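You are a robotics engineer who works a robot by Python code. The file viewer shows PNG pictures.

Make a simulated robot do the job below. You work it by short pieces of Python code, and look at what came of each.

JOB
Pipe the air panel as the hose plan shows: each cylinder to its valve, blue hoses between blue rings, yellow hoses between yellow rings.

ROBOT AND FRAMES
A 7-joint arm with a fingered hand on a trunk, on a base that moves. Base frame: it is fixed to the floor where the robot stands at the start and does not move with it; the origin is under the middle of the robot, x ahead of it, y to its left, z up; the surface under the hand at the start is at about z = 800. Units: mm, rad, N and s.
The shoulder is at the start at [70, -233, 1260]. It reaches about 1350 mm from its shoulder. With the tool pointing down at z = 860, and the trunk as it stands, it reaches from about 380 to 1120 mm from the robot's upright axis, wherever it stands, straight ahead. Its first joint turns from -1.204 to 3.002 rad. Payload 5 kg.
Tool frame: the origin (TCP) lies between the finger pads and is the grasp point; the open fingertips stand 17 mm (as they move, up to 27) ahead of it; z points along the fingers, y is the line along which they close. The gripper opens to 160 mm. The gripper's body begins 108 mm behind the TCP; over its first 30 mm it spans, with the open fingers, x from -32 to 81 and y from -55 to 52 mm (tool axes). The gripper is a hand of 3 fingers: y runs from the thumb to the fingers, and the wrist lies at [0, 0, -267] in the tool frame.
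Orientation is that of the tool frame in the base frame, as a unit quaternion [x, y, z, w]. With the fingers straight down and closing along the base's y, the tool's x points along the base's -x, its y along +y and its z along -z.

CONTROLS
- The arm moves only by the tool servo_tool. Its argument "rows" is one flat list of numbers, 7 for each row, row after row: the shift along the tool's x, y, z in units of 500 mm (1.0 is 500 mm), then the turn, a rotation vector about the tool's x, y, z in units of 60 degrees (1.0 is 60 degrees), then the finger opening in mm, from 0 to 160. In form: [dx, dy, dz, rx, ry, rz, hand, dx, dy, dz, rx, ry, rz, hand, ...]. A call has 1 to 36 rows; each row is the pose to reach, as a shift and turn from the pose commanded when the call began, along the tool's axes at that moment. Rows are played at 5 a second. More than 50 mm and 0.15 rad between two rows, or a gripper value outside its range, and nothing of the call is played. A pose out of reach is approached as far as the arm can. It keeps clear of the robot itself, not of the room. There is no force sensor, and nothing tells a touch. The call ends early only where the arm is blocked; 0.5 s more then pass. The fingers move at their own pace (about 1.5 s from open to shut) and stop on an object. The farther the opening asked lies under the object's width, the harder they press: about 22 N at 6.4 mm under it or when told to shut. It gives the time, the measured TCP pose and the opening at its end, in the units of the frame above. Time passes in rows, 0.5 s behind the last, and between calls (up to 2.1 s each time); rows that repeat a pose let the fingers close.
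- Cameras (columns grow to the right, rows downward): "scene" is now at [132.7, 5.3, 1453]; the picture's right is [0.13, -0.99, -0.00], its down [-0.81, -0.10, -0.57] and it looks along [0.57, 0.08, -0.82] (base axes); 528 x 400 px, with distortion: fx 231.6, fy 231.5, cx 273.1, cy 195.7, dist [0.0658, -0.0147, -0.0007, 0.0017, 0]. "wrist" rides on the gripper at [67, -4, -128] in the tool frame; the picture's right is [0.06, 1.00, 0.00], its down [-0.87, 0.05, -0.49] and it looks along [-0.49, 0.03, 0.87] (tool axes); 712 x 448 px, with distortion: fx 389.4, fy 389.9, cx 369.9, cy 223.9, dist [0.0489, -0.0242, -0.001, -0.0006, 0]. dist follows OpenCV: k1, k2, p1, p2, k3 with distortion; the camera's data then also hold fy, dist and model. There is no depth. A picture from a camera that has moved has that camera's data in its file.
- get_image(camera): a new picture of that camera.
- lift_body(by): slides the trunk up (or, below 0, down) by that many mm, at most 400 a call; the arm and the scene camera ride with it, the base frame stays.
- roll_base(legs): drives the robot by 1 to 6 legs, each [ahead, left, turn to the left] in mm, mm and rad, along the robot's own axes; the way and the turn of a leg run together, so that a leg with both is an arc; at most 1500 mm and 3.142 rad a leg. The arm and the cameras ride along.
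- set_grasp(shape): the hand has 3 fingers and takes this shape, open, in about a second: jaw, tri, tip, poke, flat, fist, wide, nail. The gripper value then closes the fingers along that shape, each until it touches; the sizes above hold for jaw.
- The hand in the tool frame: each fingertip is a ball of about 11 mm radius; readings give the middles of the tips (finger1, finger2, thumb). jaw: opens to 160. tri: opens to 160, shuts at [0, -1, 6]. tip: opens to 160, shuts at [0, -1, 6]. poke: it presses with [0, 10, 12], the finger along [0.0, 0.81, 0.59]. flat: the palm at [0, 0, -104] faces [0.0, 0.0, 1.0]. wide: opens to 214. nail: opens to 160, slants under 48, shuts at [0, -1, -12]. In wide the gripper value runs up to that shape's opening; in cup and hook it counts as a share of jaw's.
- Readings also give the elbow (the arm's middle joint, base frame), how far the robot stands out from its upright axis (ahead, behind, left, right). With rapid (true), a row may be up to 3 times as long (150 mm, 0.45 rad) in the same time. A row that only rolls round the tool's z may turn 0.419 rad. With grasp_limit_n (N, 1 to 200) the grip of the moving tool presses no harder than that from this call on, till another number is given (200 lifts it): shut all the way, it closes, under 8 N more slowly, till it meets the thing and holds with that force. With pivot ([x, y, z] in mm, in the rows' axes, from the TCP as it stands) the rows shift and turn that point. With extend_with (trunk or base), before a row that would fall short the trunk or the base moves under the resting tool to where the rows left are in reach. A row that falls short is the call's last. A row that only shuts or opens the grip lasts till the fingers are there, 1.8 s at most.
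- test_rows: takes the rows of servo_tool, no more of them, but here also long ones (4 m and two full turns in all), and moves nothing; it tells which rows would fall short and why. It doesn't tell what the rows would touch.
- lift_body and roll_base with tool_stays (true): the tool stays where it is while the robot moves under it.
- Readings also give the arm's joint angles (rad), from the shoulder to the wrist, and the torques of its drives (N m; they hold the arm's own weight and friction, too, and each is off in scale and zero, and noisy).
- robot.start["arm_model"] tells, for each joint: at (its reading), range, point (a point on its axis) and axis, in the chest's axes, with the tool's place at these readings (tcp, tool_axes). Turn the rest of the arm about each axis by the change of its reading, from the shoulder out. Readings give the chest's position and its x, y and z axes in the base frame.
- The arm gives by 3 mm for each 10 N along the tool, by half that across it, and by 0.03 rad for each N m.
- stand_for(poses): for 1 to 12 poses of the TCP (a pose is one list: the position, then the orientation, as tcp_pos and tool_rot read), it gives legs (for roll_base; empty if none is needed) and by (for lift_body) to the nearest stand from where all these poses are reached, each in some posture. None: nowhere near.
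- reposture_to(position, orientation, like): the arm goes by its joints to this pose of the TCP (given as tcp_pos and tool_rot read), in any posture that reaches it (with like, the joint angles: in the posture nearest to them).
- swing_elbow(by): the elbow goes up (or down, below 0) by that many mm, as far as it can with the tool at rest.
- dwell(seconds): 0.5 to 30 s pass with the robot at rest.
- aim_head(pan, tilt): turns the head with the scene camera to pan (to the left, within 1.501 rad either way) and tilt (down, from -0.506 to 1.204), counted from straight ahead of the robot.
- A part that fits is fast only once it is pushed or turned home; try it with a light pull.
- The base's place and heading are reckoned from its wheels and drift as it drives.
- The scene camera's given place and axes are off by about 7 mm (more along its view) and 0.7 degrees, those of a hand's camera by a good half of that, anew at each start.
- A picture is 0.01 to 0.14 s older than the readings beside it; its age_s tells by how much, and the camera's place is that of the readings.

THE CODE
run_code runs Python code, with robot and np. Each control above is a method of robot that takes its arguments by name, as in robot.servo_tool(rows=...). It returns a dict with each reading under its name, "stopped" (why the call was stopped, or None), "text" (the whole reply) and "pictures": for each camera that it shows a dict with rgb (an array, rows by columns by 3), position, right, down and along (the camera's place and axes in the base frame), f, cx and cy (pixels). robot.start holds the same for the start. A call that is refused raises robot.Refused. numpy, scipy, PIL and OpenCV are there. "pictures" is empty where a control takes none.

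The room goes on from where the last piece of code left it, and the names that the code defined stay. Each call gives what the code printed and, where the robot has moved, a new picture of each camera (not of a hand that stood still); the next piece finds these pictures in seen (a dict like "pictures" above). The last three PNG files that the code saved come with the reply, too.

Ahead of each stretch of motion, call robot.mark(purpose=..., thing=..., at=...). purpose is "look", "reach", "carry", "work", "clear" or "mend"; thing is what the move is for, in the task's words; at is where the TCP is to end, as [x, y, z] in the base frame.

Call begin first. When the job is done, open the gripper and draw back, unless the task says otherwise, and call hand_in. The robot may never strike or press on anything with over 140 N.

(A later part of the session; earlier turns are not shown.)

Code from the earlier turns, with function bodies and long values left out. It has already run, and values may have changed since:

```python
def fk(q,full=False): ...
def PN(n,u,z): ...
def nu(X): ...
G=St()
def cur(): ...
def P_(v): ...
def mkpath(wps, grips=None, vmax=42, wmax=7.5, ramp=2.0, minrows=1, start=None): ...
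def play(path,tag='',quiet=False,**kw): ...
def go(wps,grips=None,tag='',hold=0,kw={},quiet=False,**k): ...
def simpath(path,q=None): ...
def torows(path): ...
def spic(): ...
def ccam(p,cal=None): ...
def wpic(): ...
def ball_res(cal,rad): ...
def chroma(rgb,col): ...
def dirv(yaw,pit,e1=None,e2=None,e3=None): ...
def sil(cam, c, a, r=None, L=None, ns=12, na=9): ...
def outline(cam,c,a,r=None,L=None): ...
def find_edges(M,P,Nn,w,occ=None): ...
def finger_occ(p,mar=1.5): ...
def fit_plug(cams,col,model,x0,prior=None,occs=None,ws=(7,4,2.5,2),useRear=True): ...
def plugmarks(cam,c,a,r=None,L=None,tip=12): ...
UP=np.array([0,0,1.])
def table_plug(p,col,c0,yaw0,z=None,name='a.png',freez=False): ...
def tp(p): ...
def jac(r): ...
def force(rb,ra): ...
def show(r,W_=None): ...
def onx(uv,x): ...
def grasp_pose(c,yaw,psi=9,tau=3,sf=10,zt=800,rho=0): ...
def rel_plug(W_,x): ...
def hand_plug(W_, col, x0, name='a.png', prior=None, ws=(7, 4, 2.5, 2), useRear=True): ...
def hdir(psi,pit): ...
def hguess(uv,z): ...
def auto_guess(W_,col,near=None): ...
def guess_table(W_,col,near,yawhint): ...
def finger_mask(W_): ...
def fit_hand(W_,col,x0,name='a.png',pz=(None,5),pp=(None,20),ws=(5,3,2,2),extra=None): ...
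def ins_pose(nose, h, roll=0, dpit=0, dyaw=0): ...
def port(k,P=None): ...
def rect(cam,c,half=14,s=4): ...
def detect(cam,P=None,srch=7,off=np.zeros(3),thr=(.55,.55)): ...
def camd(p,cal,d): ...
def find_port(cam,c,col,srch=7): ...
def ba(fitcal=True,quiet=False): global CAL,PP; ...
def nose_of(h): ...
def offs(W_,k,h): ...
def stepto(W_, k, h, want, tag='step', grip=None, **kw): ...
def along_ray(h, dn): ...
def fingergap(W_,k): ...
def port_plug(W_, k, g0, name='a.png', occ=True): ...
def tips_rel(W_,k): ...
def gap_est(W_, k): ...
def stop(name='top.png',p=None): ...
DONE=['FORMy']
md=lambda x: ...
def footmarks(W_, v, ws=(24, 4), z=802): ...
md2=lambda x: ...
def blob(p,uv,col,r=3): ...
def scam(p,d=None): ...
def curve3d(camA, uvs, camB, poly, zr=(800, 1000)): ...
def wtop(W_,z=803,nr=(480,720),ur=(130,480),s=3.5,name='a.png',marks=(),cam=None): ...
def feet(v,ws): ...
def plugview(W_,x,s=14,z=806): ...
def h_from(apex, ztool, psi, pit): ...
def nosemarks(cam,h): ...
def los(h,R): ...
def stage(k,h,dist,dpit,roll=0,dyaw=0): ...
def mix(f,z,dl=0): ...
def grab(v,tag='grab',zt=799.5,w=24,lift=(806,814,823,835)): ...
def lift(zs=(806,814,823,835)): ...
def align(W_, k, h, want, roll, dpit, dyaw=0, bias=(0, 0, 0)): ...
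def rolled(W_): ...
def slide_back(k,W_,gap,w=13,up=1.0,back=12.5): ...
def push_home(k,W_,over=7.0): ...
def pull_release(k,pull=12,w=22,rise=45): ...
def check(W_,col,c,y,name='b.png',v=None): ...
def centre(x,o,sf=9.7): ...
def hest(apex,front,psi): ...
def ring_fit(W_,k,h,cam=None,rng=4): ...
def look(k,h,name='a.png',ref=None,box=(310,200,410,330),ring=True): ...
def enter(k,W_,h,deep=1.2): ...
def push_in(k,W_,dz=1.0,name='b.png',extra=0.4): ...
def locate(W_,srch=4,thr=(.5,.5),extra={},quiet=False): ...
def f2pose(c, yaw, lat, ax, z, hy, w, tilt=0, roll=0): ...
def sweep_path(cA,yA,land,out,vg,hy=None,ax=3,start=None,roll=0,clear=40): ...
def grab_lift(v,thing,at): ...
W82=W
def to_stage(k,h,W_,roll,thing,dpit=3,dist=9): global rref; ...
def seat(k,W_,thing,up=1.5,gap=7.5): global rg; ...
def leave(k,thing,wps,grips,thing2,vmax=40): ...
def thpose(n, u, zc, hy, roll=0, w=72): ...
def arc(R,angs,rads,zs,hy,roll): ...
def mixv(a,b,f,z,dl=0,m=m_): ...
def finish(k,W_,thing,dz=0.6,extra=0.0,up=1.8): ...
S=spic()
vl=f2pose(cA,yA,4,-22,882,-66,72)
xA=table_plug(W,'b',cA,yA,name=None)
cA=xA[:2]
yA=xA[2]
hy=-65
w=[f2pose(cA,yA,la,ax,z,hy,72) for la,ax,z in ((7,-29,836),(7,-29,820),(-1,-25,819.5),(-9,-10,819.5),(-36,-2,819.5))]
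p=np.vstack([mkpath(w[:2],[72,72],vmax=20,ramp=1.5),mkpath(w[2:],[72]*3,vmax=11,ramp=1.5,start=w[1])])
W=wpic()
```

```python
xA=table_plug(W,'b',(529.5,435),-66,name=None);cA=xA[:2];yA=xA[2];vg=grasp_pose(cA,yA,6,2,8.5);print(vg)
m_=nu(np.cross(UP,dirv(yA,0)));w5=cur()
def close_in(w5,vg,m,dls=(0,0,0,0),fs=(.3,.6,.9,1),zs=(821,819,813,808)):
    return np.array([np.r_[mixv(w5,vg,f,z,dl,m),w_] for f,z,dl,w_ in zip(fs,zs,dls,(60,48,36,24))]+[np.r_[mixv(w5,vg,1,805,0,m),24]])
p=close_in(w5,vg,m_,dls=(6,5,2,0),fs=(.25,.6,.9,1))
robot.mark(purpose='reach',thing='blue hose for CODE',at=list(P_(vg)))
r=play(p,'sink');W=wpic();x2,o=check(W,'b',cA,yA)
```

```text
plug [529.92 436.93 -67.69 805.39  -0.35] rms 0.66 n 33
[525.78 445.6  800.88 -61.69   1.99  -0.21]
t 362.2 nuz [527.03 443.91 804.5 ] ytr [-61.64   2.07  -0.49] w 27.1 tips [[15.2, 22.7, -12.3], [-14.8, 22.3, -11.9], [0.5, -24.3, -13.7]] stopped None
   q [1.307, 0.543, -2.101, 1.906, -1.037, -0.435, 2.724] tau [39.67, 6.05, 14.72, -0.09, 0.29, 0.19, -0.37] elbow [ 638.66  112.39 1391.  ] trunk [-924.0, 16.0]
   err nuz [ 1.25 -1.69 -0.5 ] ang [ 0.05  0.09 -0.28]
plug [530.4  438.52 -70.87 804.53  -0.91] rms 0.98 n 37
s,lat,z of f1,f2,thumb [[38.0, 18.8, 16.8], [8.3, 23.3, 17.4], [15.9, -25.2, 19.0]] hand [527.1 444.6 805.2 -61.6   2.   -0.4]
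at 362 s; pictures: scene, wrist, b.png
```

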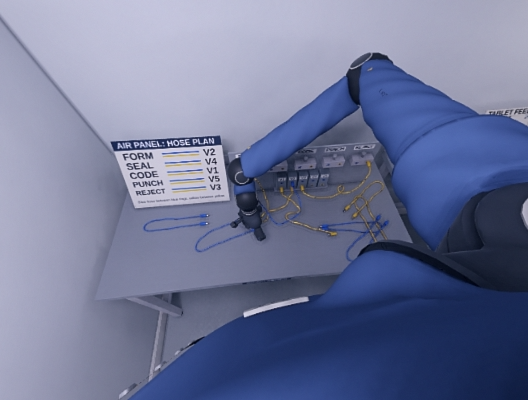

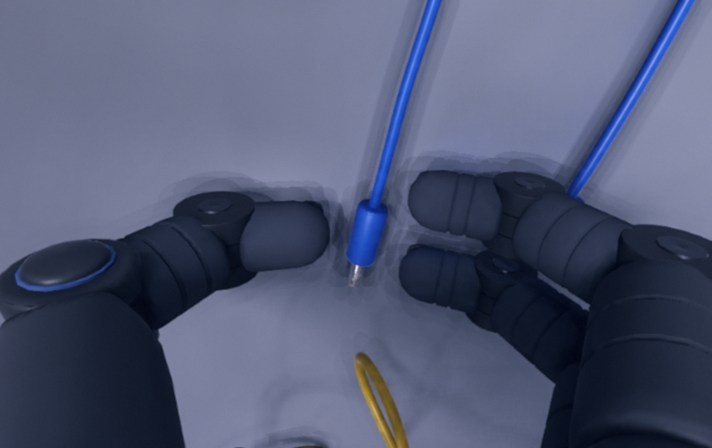

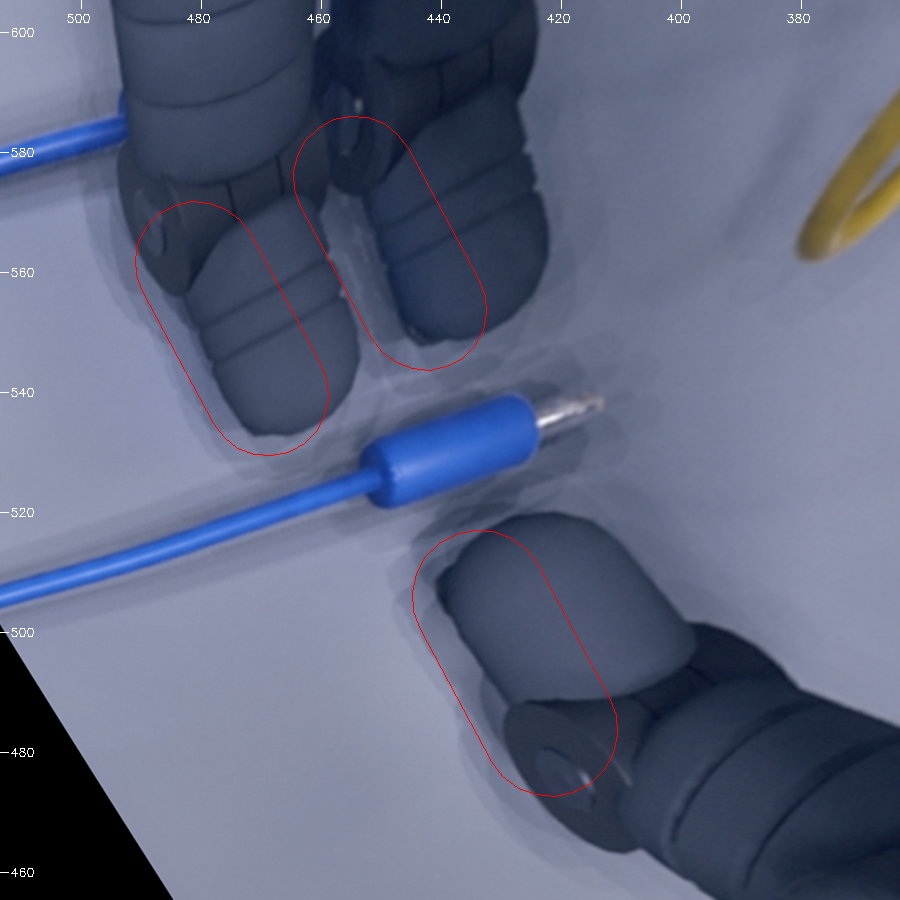

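```python
W=grab_lift(centre(x2,o,10.4),'blue hose for CODE, plug to V1 blue',PN(630,312,925))
k='V1b';h=hest((355,296),276.5,2.5)
vs=stage(k,h,65,3,roll=-14);print(vs)
p=mkpath([[480,420,900,-52,2,0],[475,340,990,-25,3,-5],[570,315,985,-3,5,-12],vs],[0]*4,vmax=36);print(len(p))
print(G.r['gripper_width'],G.r['fingertips'])
```

```text
closed 1.8 [[14.5, 7.5, -11.8], [-15.1, 11.2, -12.2], [-0.5, -14.6, -14.2]] [525.92 446.18 799.8 ]
0.8 [[14.5, 7.5, -11.8], [-15.1, 11.2, -12.2], [-0.5, -14.6, -14.2]]
[628.88 314.69 924.23   2.64   6.07 -14.26]
15
0.8 [[14.5, 7.5, -11.8], [-15.1, 11.2, -12.2], [-0.5, -14.6, -14.2]]
at 366 s; pictures: scene, wrist, a.png
```

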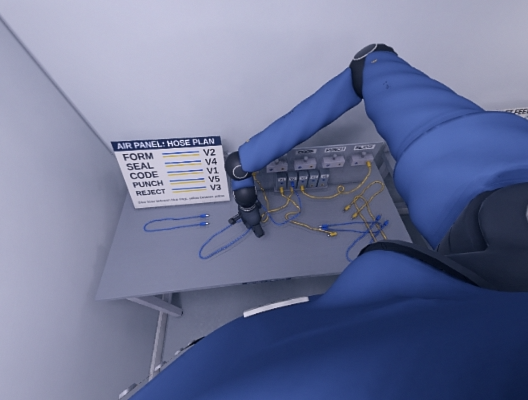

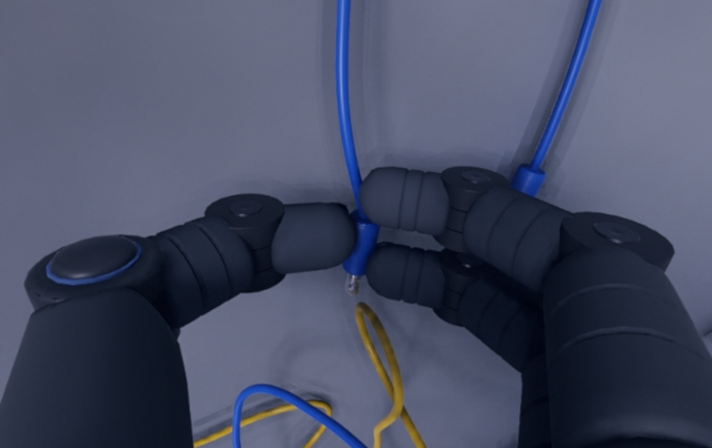

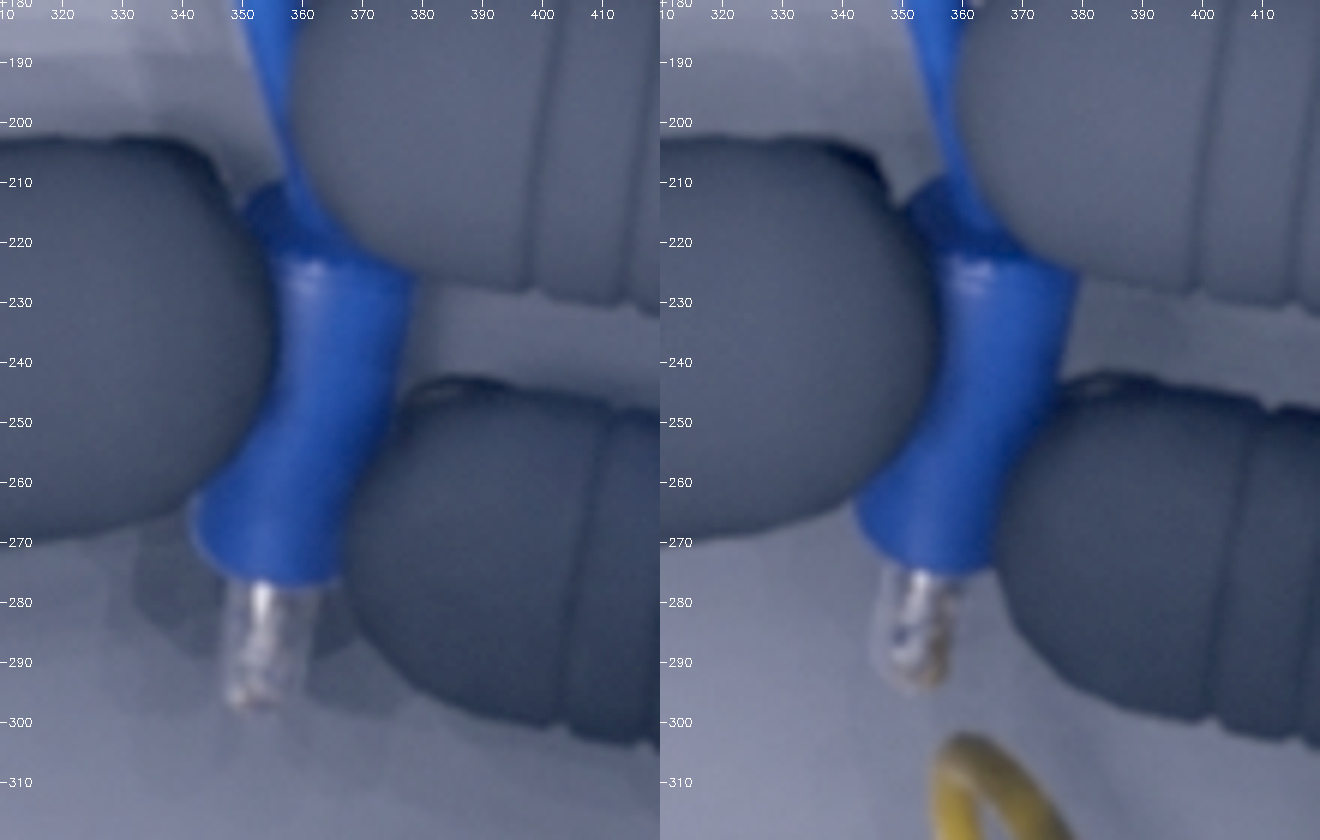

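```python
h=hest((351.8,294.7),275,4);vs=stage(k,h,65,2.5,roll=-14)
r=go([[485,440,905,-54,2,0],[475,360,1000,-25,3,-5],[570,318,990,-3,5,-12],vs],[0]*4,'carry',vmax=36)
W=look(k,h,'a.png',ring=False);S=spic();wtop(S,804,(300,760),(-230,760),1.5,'top.png',cam=scam(S))
```

```text
t 369.5 nuz [630.48 315.28 927.  ] ytr [  4.59   4.64 -14.36] w 0.7 tips [[14.5, 7.5, -11.8], [-15.6, 11.5, -11.1], [-0.5, -14.6, -14.2]] stopped None
   q [1.585, 0.656, -2.208, 1.998, -1.244, -0.328, 1.585] tau [40.87, 2.05, 14.88, -2.81, -0.49, 0.26, -0.39] elbow [ 644.78   55.   1514.9 ] trunk [-924.0, 16.0]
   err nuz [0.32 0.52 1.62] ang [ 0.29 -0.21 -0.  ]
locate ['V4y', 'V4b', 'V5y', 'V5b'] [-0.06 -0.17  0.84 -0.07 -0.15 -0.46] rms 0.31
nose - port [-44.     7.36  46.22] plug yaw,pitch 0.1 2.3
  cmd-true [-0.55  1.38 -0.91] w 0.7 [[14.5, 7.5, -11.8], [-15.6, 11.5, -11.1], [-0.5, -14.6, -14.2]] F
at 370 s; pictures: scene, wrist, a.png, top.png
```

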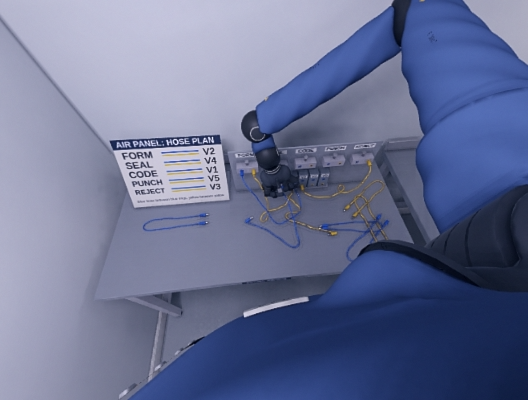

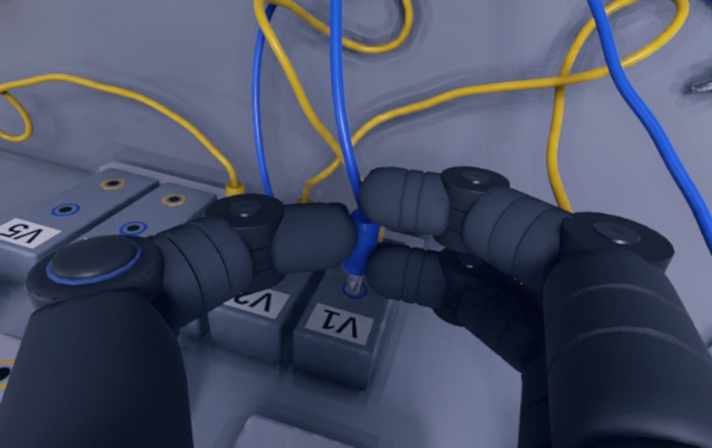

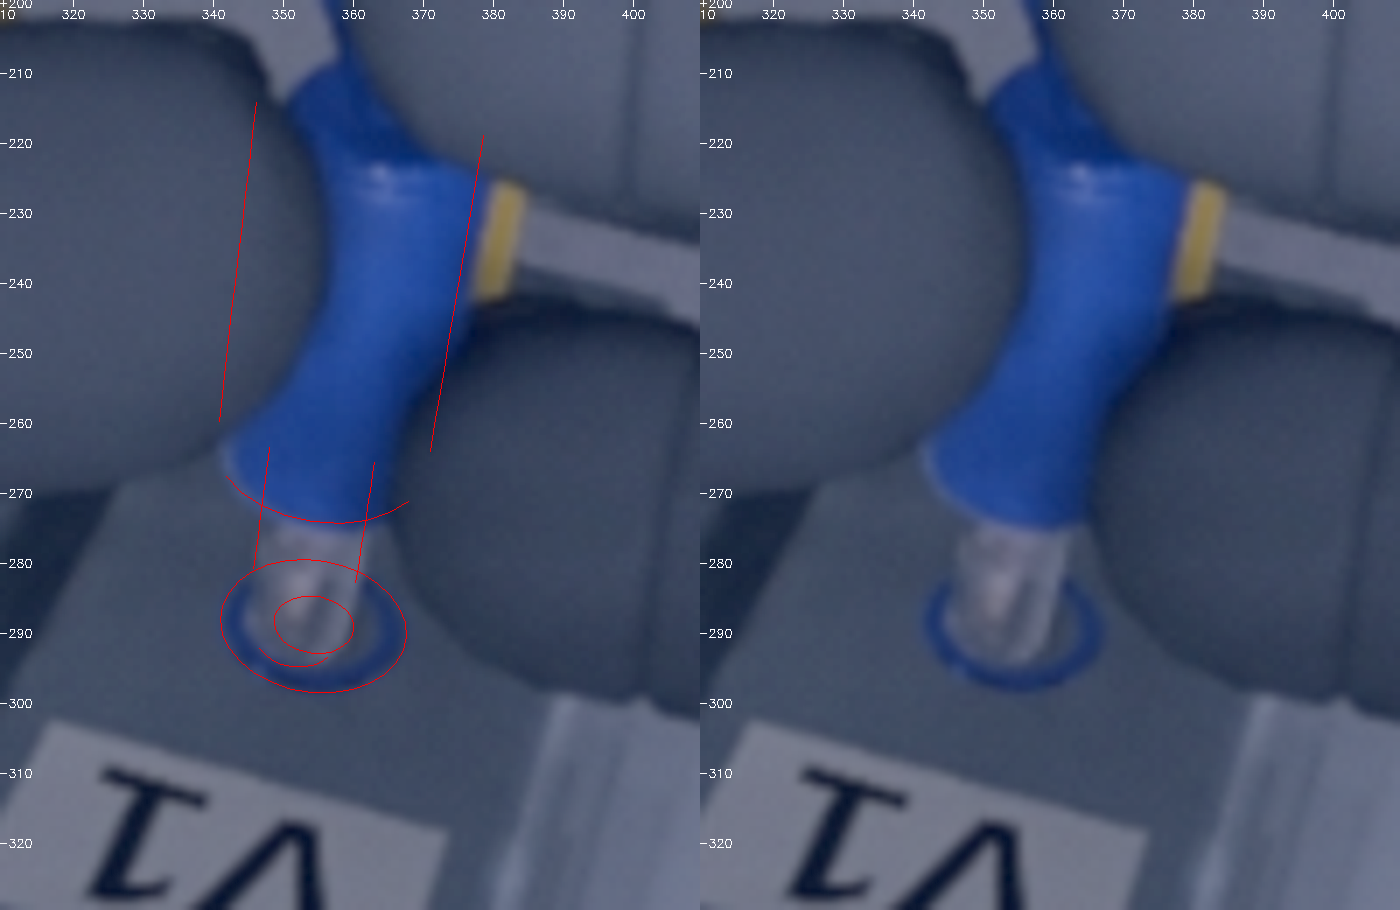

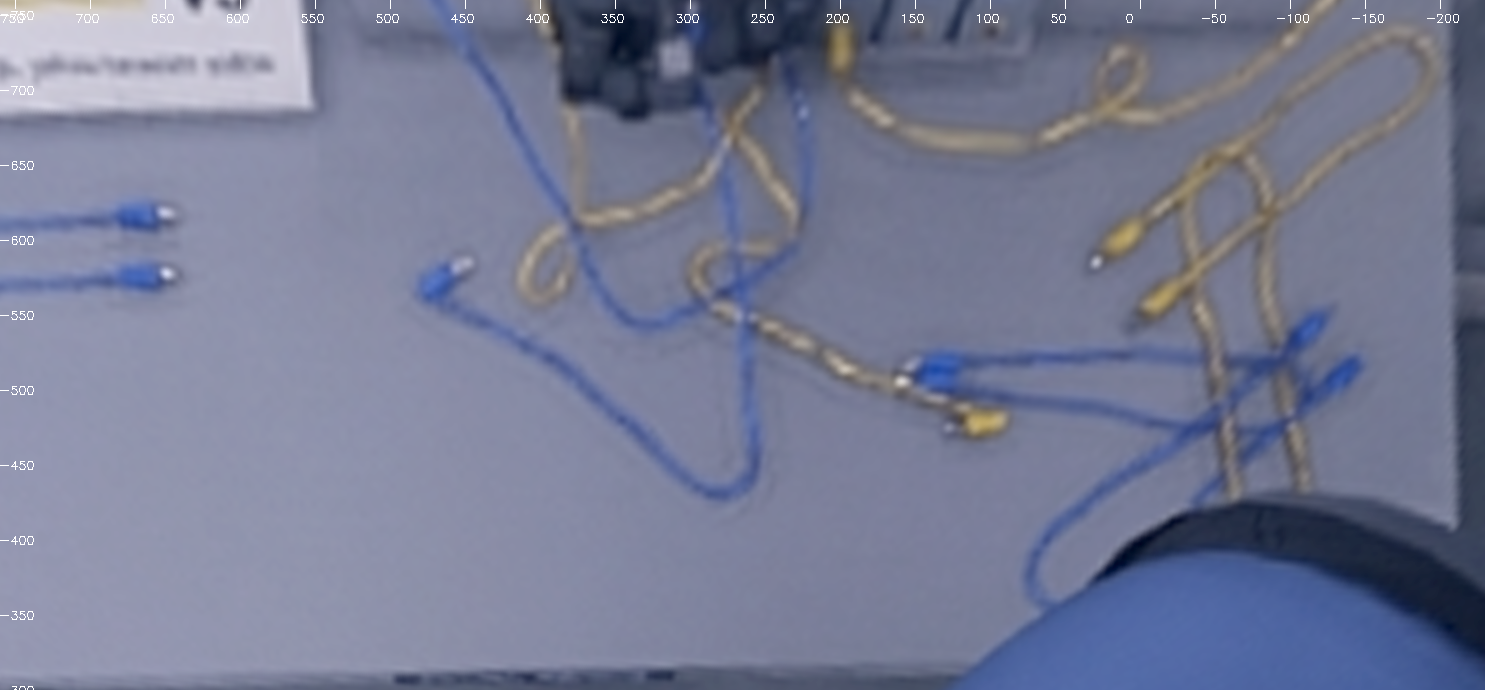

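```python
h=hest((352,294.7),275,4.3)
W=to_stage(k,h,W,-14,'blue hose for CODE, plug into V1 blue',dpit=3)
```

```text
locate ['V4y', 'V4b', 'V5y'] [ 0.02 -0.85  1.83 -0.11 -0.37  0.2 ] rms 0.62
  ring shift [-0.4  0. ] score 23.5 n 38
nose - port [-5.15  1.09  7.02] plug yaw,pitch 0.2 3.1
  cmd-true [-1.23  1.18 -1.26] w 0.7 [[14.5, 7.5, -11.8], [-15.6, 11.5, -11.1], [-0.5, -14.6, -14.2]] F
at 371 s; pictures: scene, wrist, a.png
```

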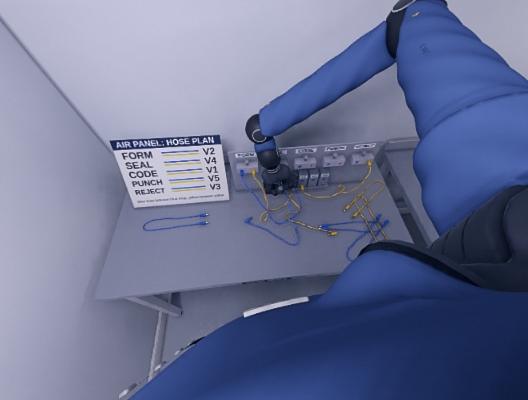

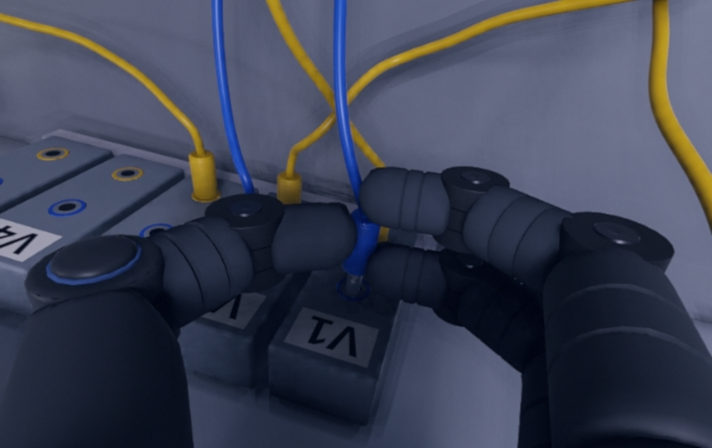

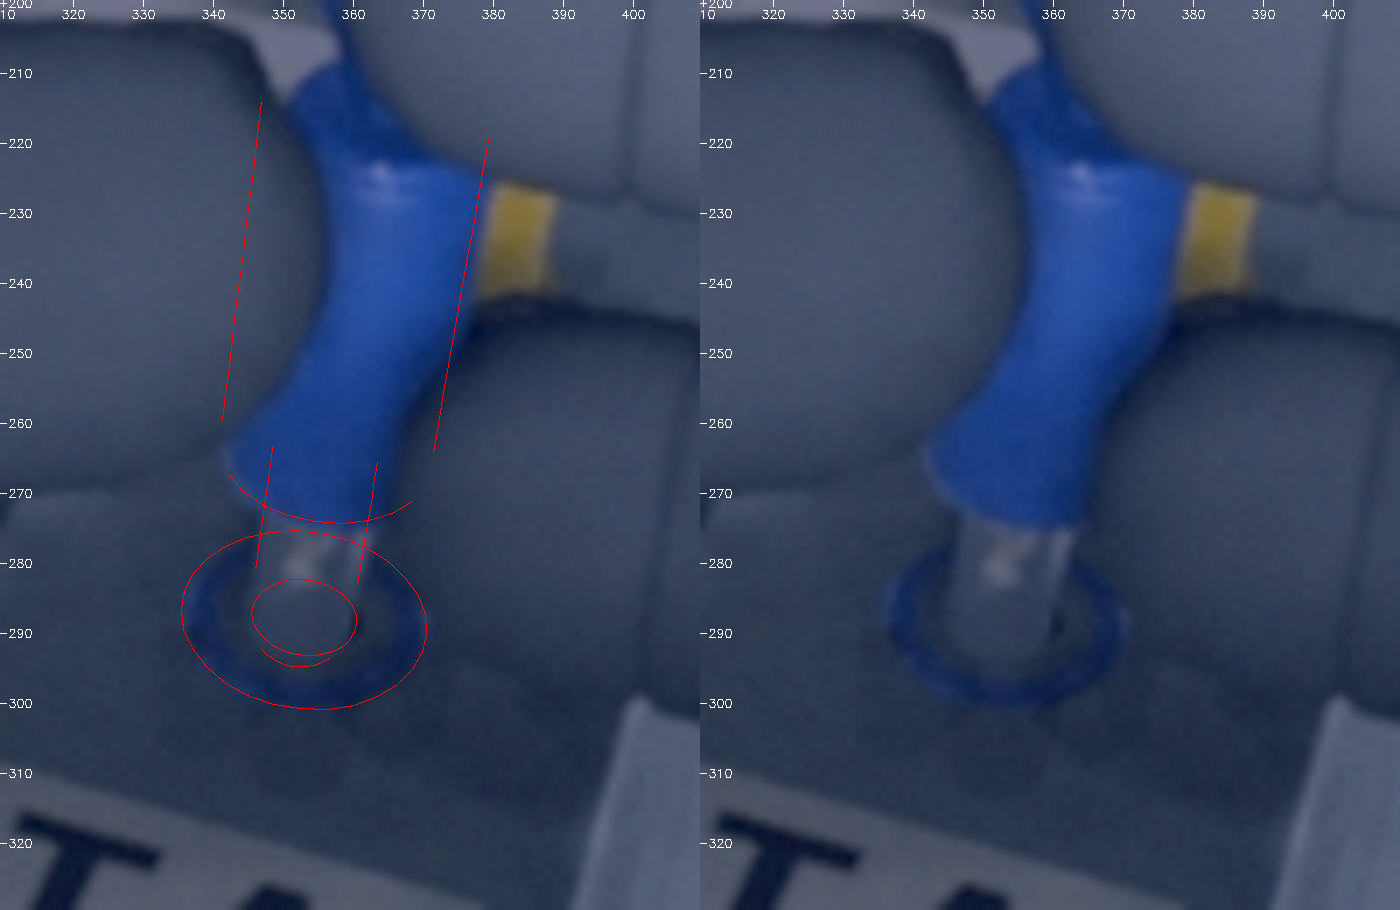

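```python
W=enter(k,W,h,deep=0.8)
```

```text
locate ['V4y', 'V4b', 'V5y'] [ 1.07 -0.61  0.9  -0.69 -0.24  0.03] rms 0.49
  ring shift [ 0.4 -0.4] score 21.8 n 55
nose - port [ 1.17  0.42 -0.33] plug yaw,pitch 0.2 3.2
  cmd-true [-0.83  0.68 -1.47] w 0.7 [[14.5, 7.5, -11.8], [-15.6, 11.5, -11.1], [-0.5, -14.6, -14.2]] F [ 4.08  2.73 -2.97]
  tips to face [36.8, 7.2, 19.4]
at 373 s; pictures: scene, wrist, a.png
```

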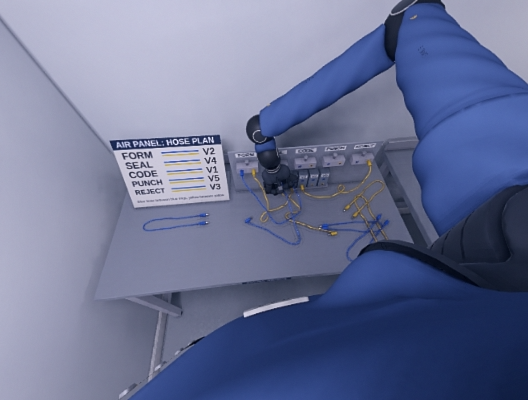

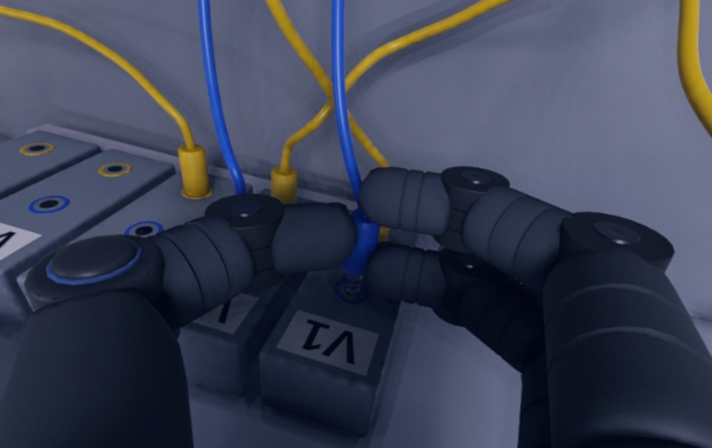

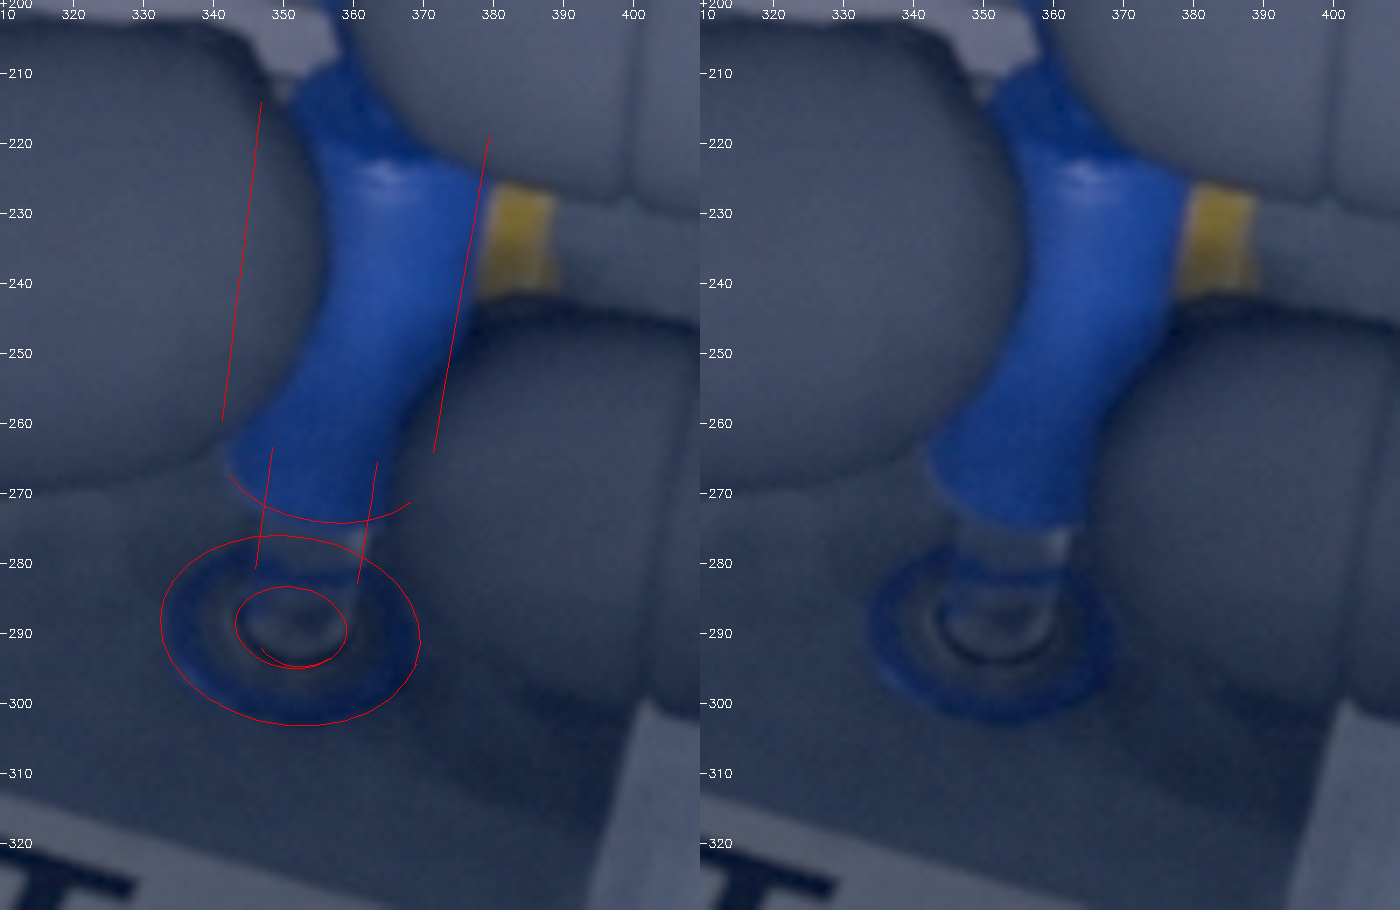

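```python
_ph=push_home
def push_home(k,W_,over=8.0): return _ph(k,W_,over)
W=finish(k,W,'blue hose for CODE, push plug home in V1 blue',dz=0.8,extra=0.3)
```

```text
tips rel port [[-46.9, 8.8, -0.2], [-17.3, 15.7, 0.9], [-30.5, -10.4, 9.0]]
push in 8.9
locate ['V3b', 'V4y', 'V4b', 'V5y'] [-0.84  0.51  0.66 -0.37  0.22 -0.59] rms 0.36
  ring shift [ 0.4 -0.2] score 30.2 n 18
nose - port [ 7.92 -0.53  0.1 ] plug yaw,pitch 0.3 3.0
  cmd-true [ 1.33  1.9  -1.21] w 0.5 [[15.3, 6.7, -11.5], [-15.6, 11.5, -11.1], [-0.6, -15.2, -13.2]] F [-2.02  3.29 -4.65]
gap 7.4
  tips rel port [[-40.8, 6.8, 0.2], [-10.6, 14.7, 1.3], [-23.5, -12.2, 8.7]]
  tips rel port [[-40.8, 6.8, 0.2], [-10.6, 14.7, 1.3], [-23.5, -12.2, 8.7]]
hole px [355.6 277.1] sleeve front 275
  tips rel port [[-40.8, 6.8, 0.2], [-10.6, 14.7, 1.3], [-23.5, -12.2, 8.7]]
slide -21.2 -1.0 -3.6
locate ['V4y', 'V4b', 'V5y'] [ 0.17  0.04 -0.69 -0.34  0.02  0.02] rms 0.32
nose - port [-11.27  -1.34  -3.33] plug yaw,pitch 0.2 3.1
  cmd-true [-0.7   0.83 -0.95] w 12.9 [[15.2, 17.1, -12.0], [-15.0, 16.9, -12.1], [-0.5, -19.0, -13.1]] F [ 2.31  3.81 -0.36]
V1b gap [ 5.85 -0.69 -0.92 -0.41 -1.62] rms 1.25 n 33
  tips rel port [[-60.8, 16.3, -5.4], [-30.9, 19.3, -2.6], [-42.5, -16.6, 6.1]]
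  tips rel port [[-60.8, 16.3, -5.4], [-30.9, 19.3, -2.6], [-42.5, -16.6, 6.1]]
push 15.8
locate ['V4y', 'V4b', 'V5y'] [-0.59 -0.34 -0.59 -0.1   0.35 -0.61] rms 0.33
nose - port [-0.77 -0.72 -2.73] plug yaw,pitch 0.4 3.2
  cmd-true [ 4.58  0.46 -1.01] w 0.1 [[14.5, 6.6, -10.6], [-14.9, 10.6, -11.7], [0.4, -8.4, -13.1]] F [-16.44  -1.65  -8.12]
-1.2
  tips rel port [[-48.6, 6.3, -3.6], [-20.0, 13.7, -0.8], [-33.7, -6.0, 3.9]]
at 377 s; pictures: scene, wrist, c.png, b.png, a.png
```

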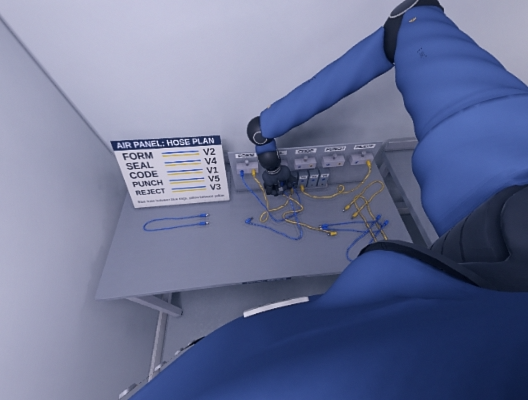

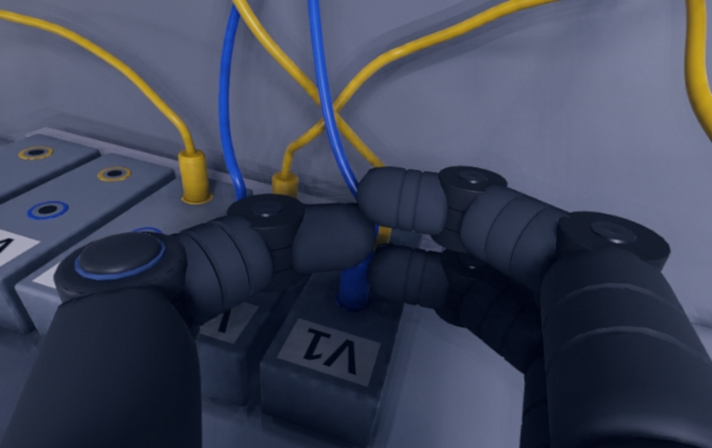

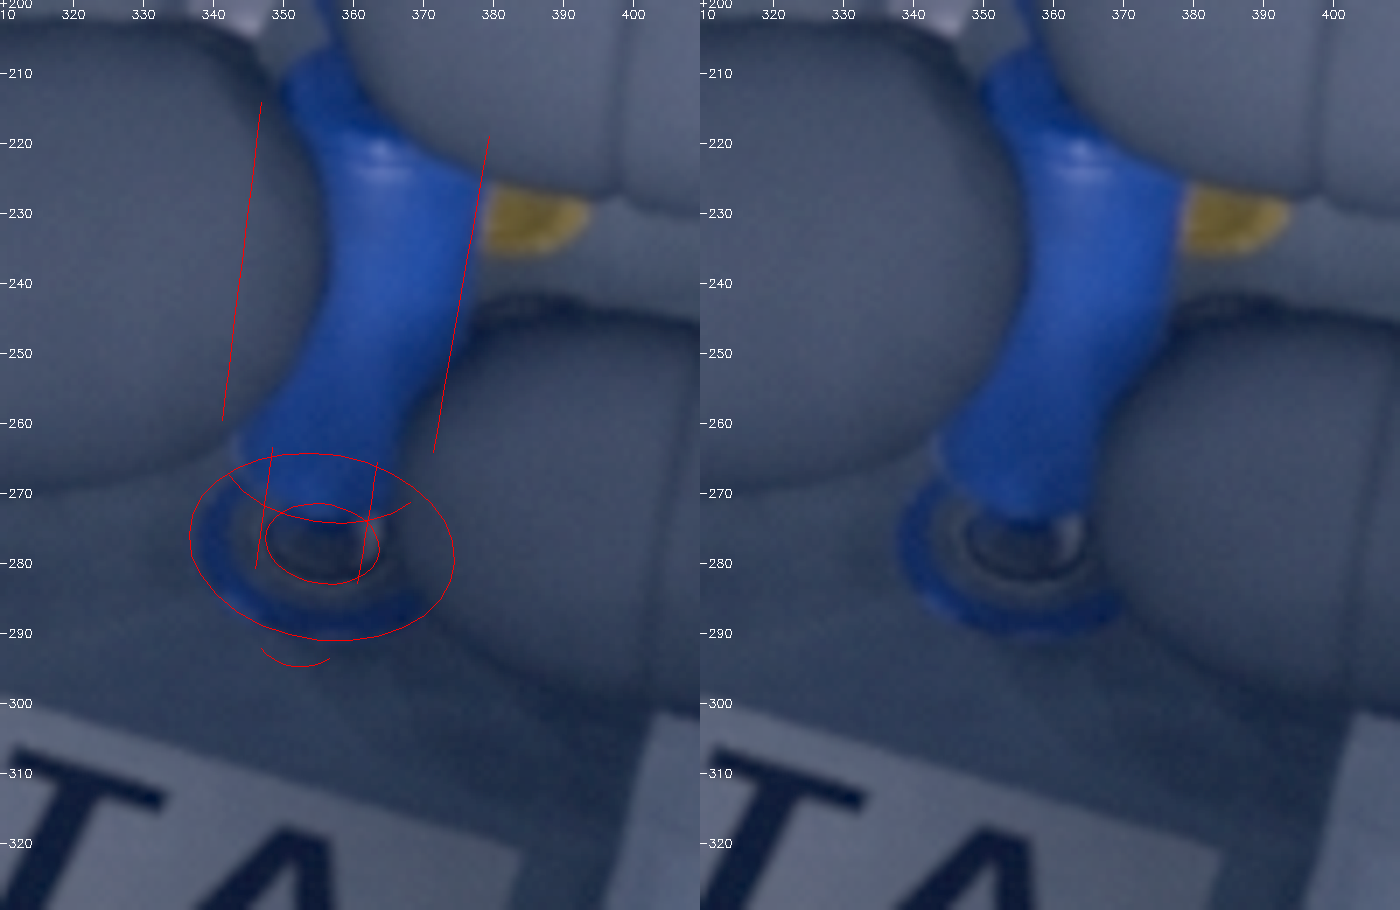

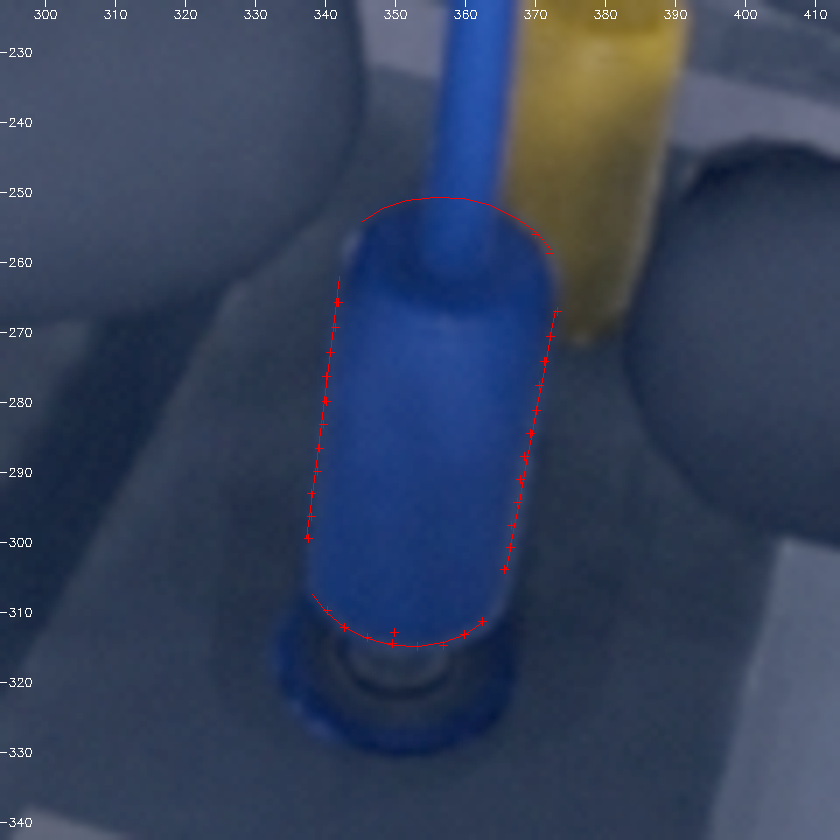

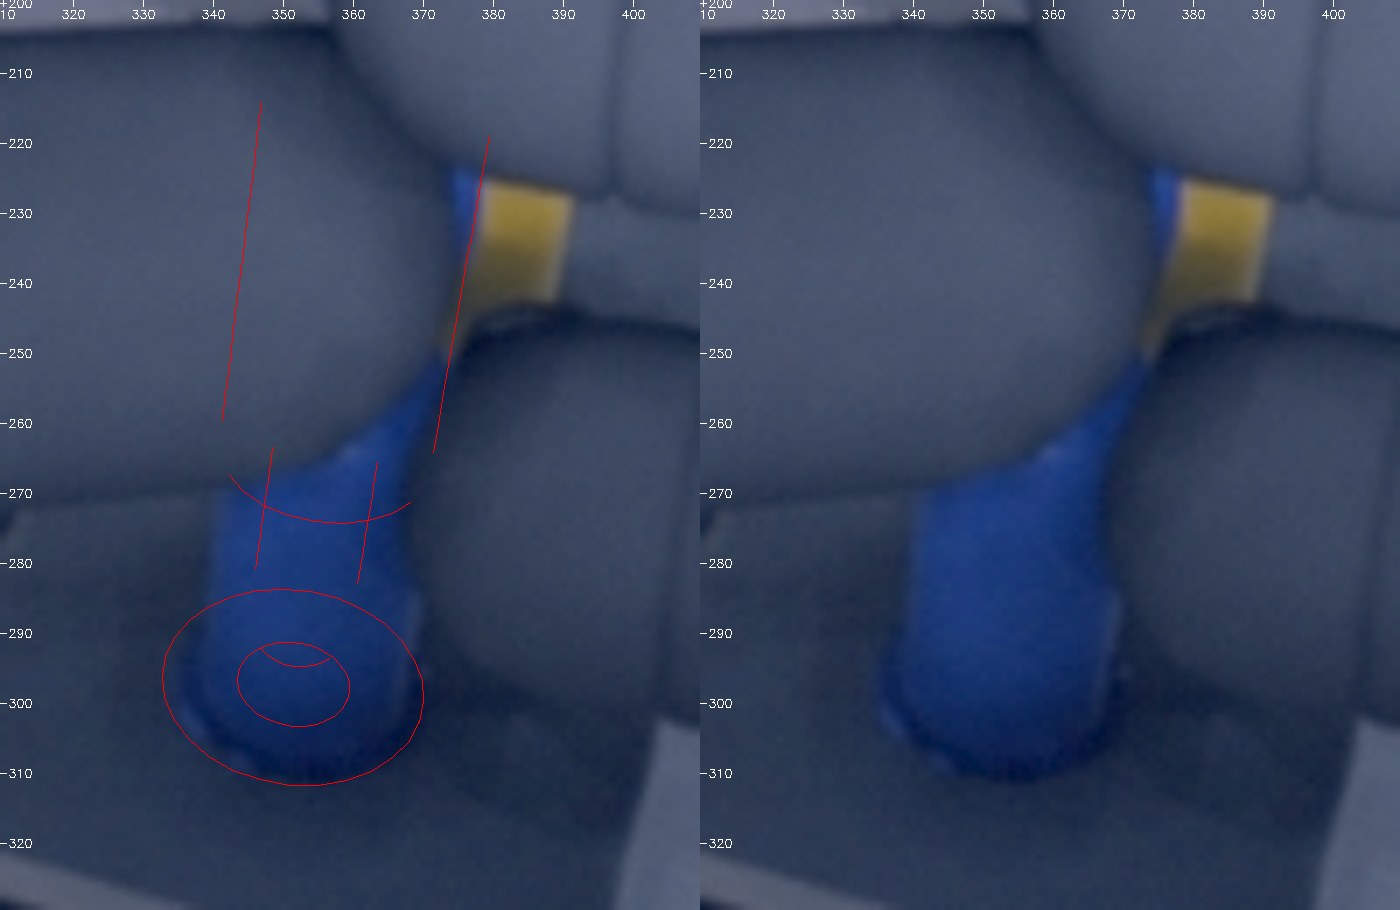

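```python
DONE.append('V1b')
wtop(W82,804,(320,720),(-220,200),2.8,'a.png')
S=spic();wtop(S,804,(320,720),(-220,200),2.8,'b.png',cam=scam(S))
```

```text
at 377 s; pictures: a.png, b.png
```

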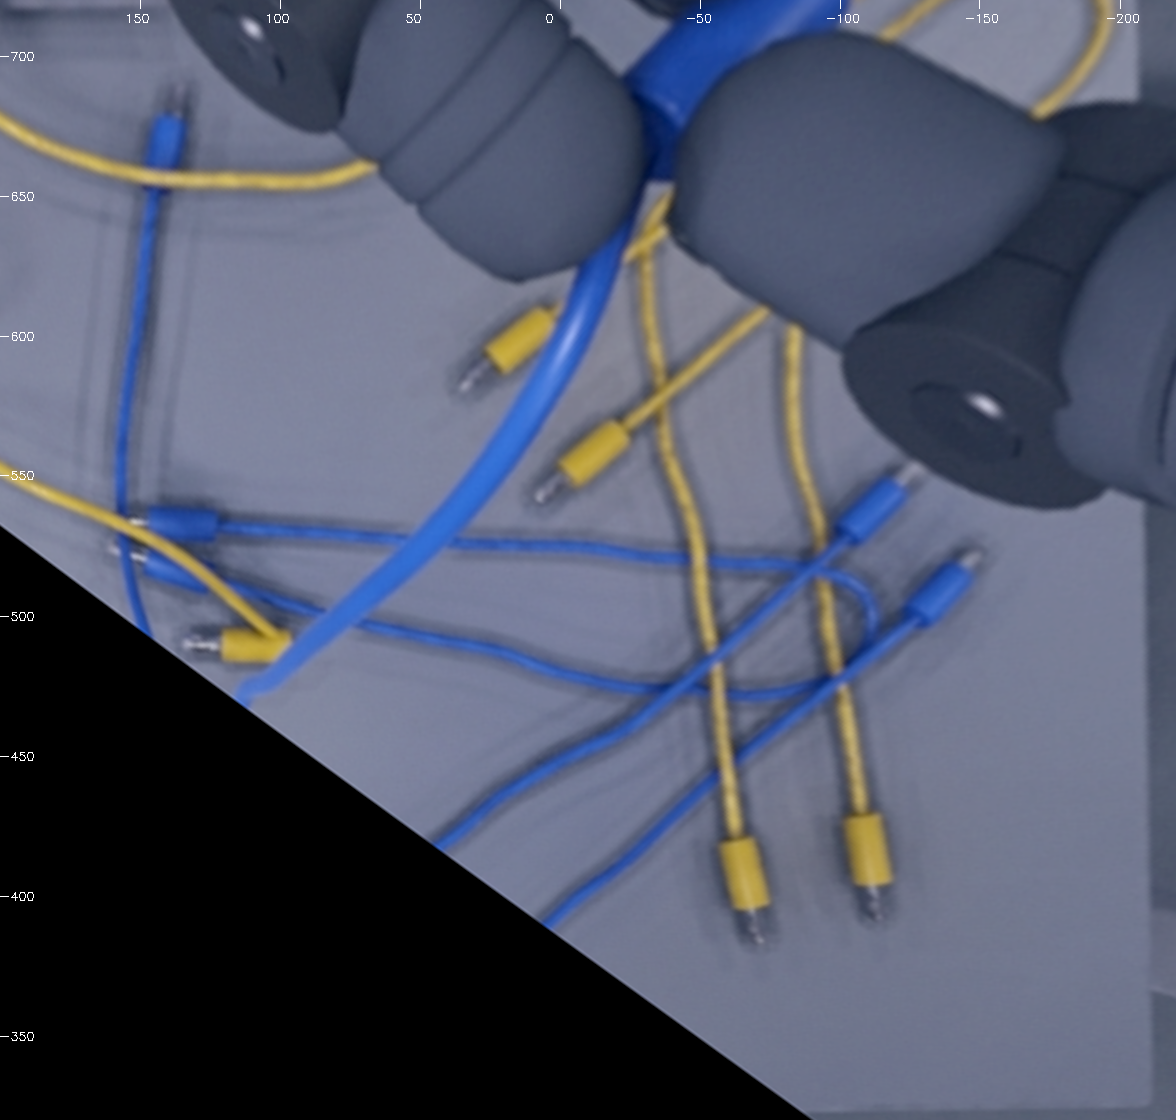

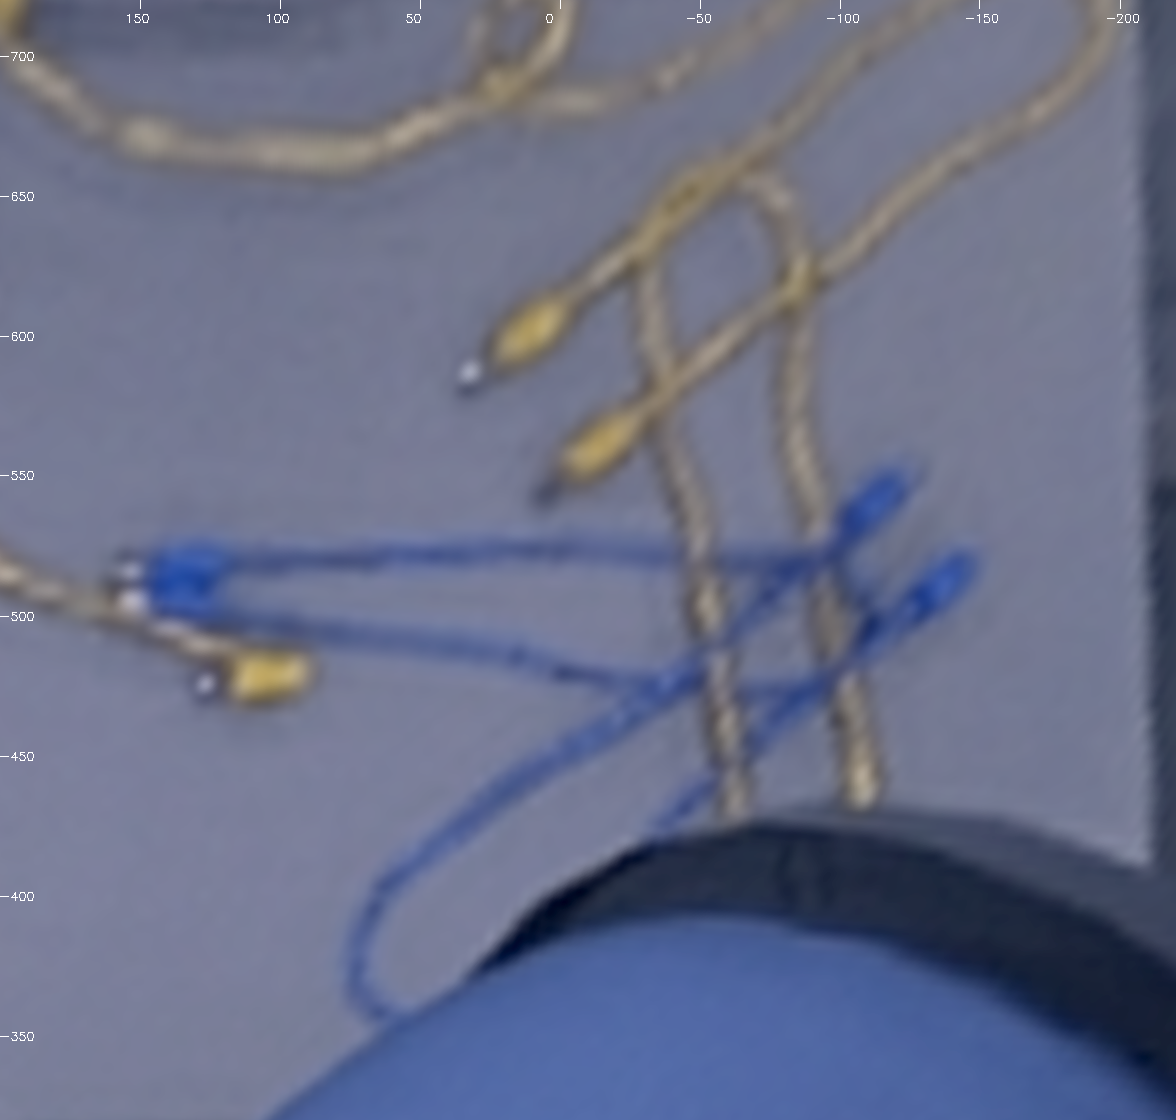

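```python
cA=np.array([599,14.]);yA=128
def aframe(c,y,lat,ax):
    a=nu(dirv(y,0))[:2];m=np.array([-a[1],a[0]]);return np.array(c)+a*ax+m*lat
T0=aframe(cA,yA,14,-20);vl=thpose(T0[0],T0[1],885,125,6);print(vl)
r0=leave('V1b','blue hose for CODE',[[595,290,1000,10,4,-8],[540,120,1010,70,1,0],[545,0,960,112,0,4],vl],[34,50,68,72],'yellow hose for SEAL')
W=wpic();W83=W;xA=table_plug(W,'y',cA,yA,name=None);wtop(W,806,(490,690),(-90,130),4.5,'b.png')
```

```text
[561.52 -37.52 894.   125.     0.     6.  ]
21
Traceback (most recent call last):
  File "code137", line 5, in leave
    simpath(np.vstack([p1,p2]))
    ~~~~~~~^^^^^^^^^^^^^^^^^^^^
  File "code11", line 47, in simpath
    q,e1,e2=ik(Rc.T@(P_(v)-ch),Rc.T@Rt(*v[3:6]),q,14,mar=.02,cen=.004)
            ~~^^^^^^^^^^^^^^^^^^^^^^^^^^^^^^^^^^^^^^^^^^^^^^^^^^^^^^^^
  File "code4", line 15, in ik
    pp,RR,ps,axs=fk(q,True)
                 ~~^^^^^^^^
  File "code4", line 10, in fk
    p=R@T0+t;Rt=R@TA
      ~^~~
ValueError: matmul: Input operand 1 has a mismatch in its core dimension 0, with gufunc signature (n?,k),(k,m?)->(n?,m?) (size 2 is different from 3)
at 377 s; pictures: none, as the robot has not moved
```

```python
T0=np.array(robot.start['arm_model']['tcp'],float)
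q=np.array(G.r['joint angles']);ch=np.array(G.r['chest position']);Rc=np.array(G.r['chest axes']).T
print(Rc@fk(q,True)[0]+ch-G.p)
tl=aframe(cA,yA,14,-20);vl=thpose(tl[0],tl[1],885,125,6)
r0=leave('V1b','blue hose for CODE',[[595,290,1000,10,4,-8],[540,120,1010,70,1,0],[545,0,960,112,0,4],vl],[34,50,68,72],'yellow hose for SEAL')
W=wpic();W83=W;xA=table_plug(W,'y',cA,yA,name=None);wtop(W,806,(490,690),(-90,130),4.5,'b.png')
```

```text
[ 93.73 102.32 478.22]
21
  ok [ 0.29  1.34 -1.8   1.86 -0.91 -0.9  -1.09] elbow [ 356.72 -296.08 1470.  ]
V1b gap [-2.08  0.66  8.99  0.    0.2 ] rms 0.74 n 34
t 384.1 nuz [563.25 -37.45 894.4 ] ytr [125.16   0.05   6.22] w 71.9 tips [[15.2, 47.0, 5.8], [-14.9, 45.8, 5.6], [0.7, -47.4, 4.7]] stopped None
   q [1.525, 1.433, -2.203, 1.967, -1.045, -0.236, -1.372] tau [16.25, 3.95, 14.18, -1.64, -0.13, 0.34, -0.04] elbow [ 382.74 -284.45 1507.7 ] trunk [-926.0, 14.0]
   err nuz [1.73 0.07 0.4 ] ang [0.16 0.05 0.22]
plug [598.68  16.3  128.41 806.    -0.01] rms 0.23 n 11
at 384 s; pictures: scene, wrist, a.png, b.png
```

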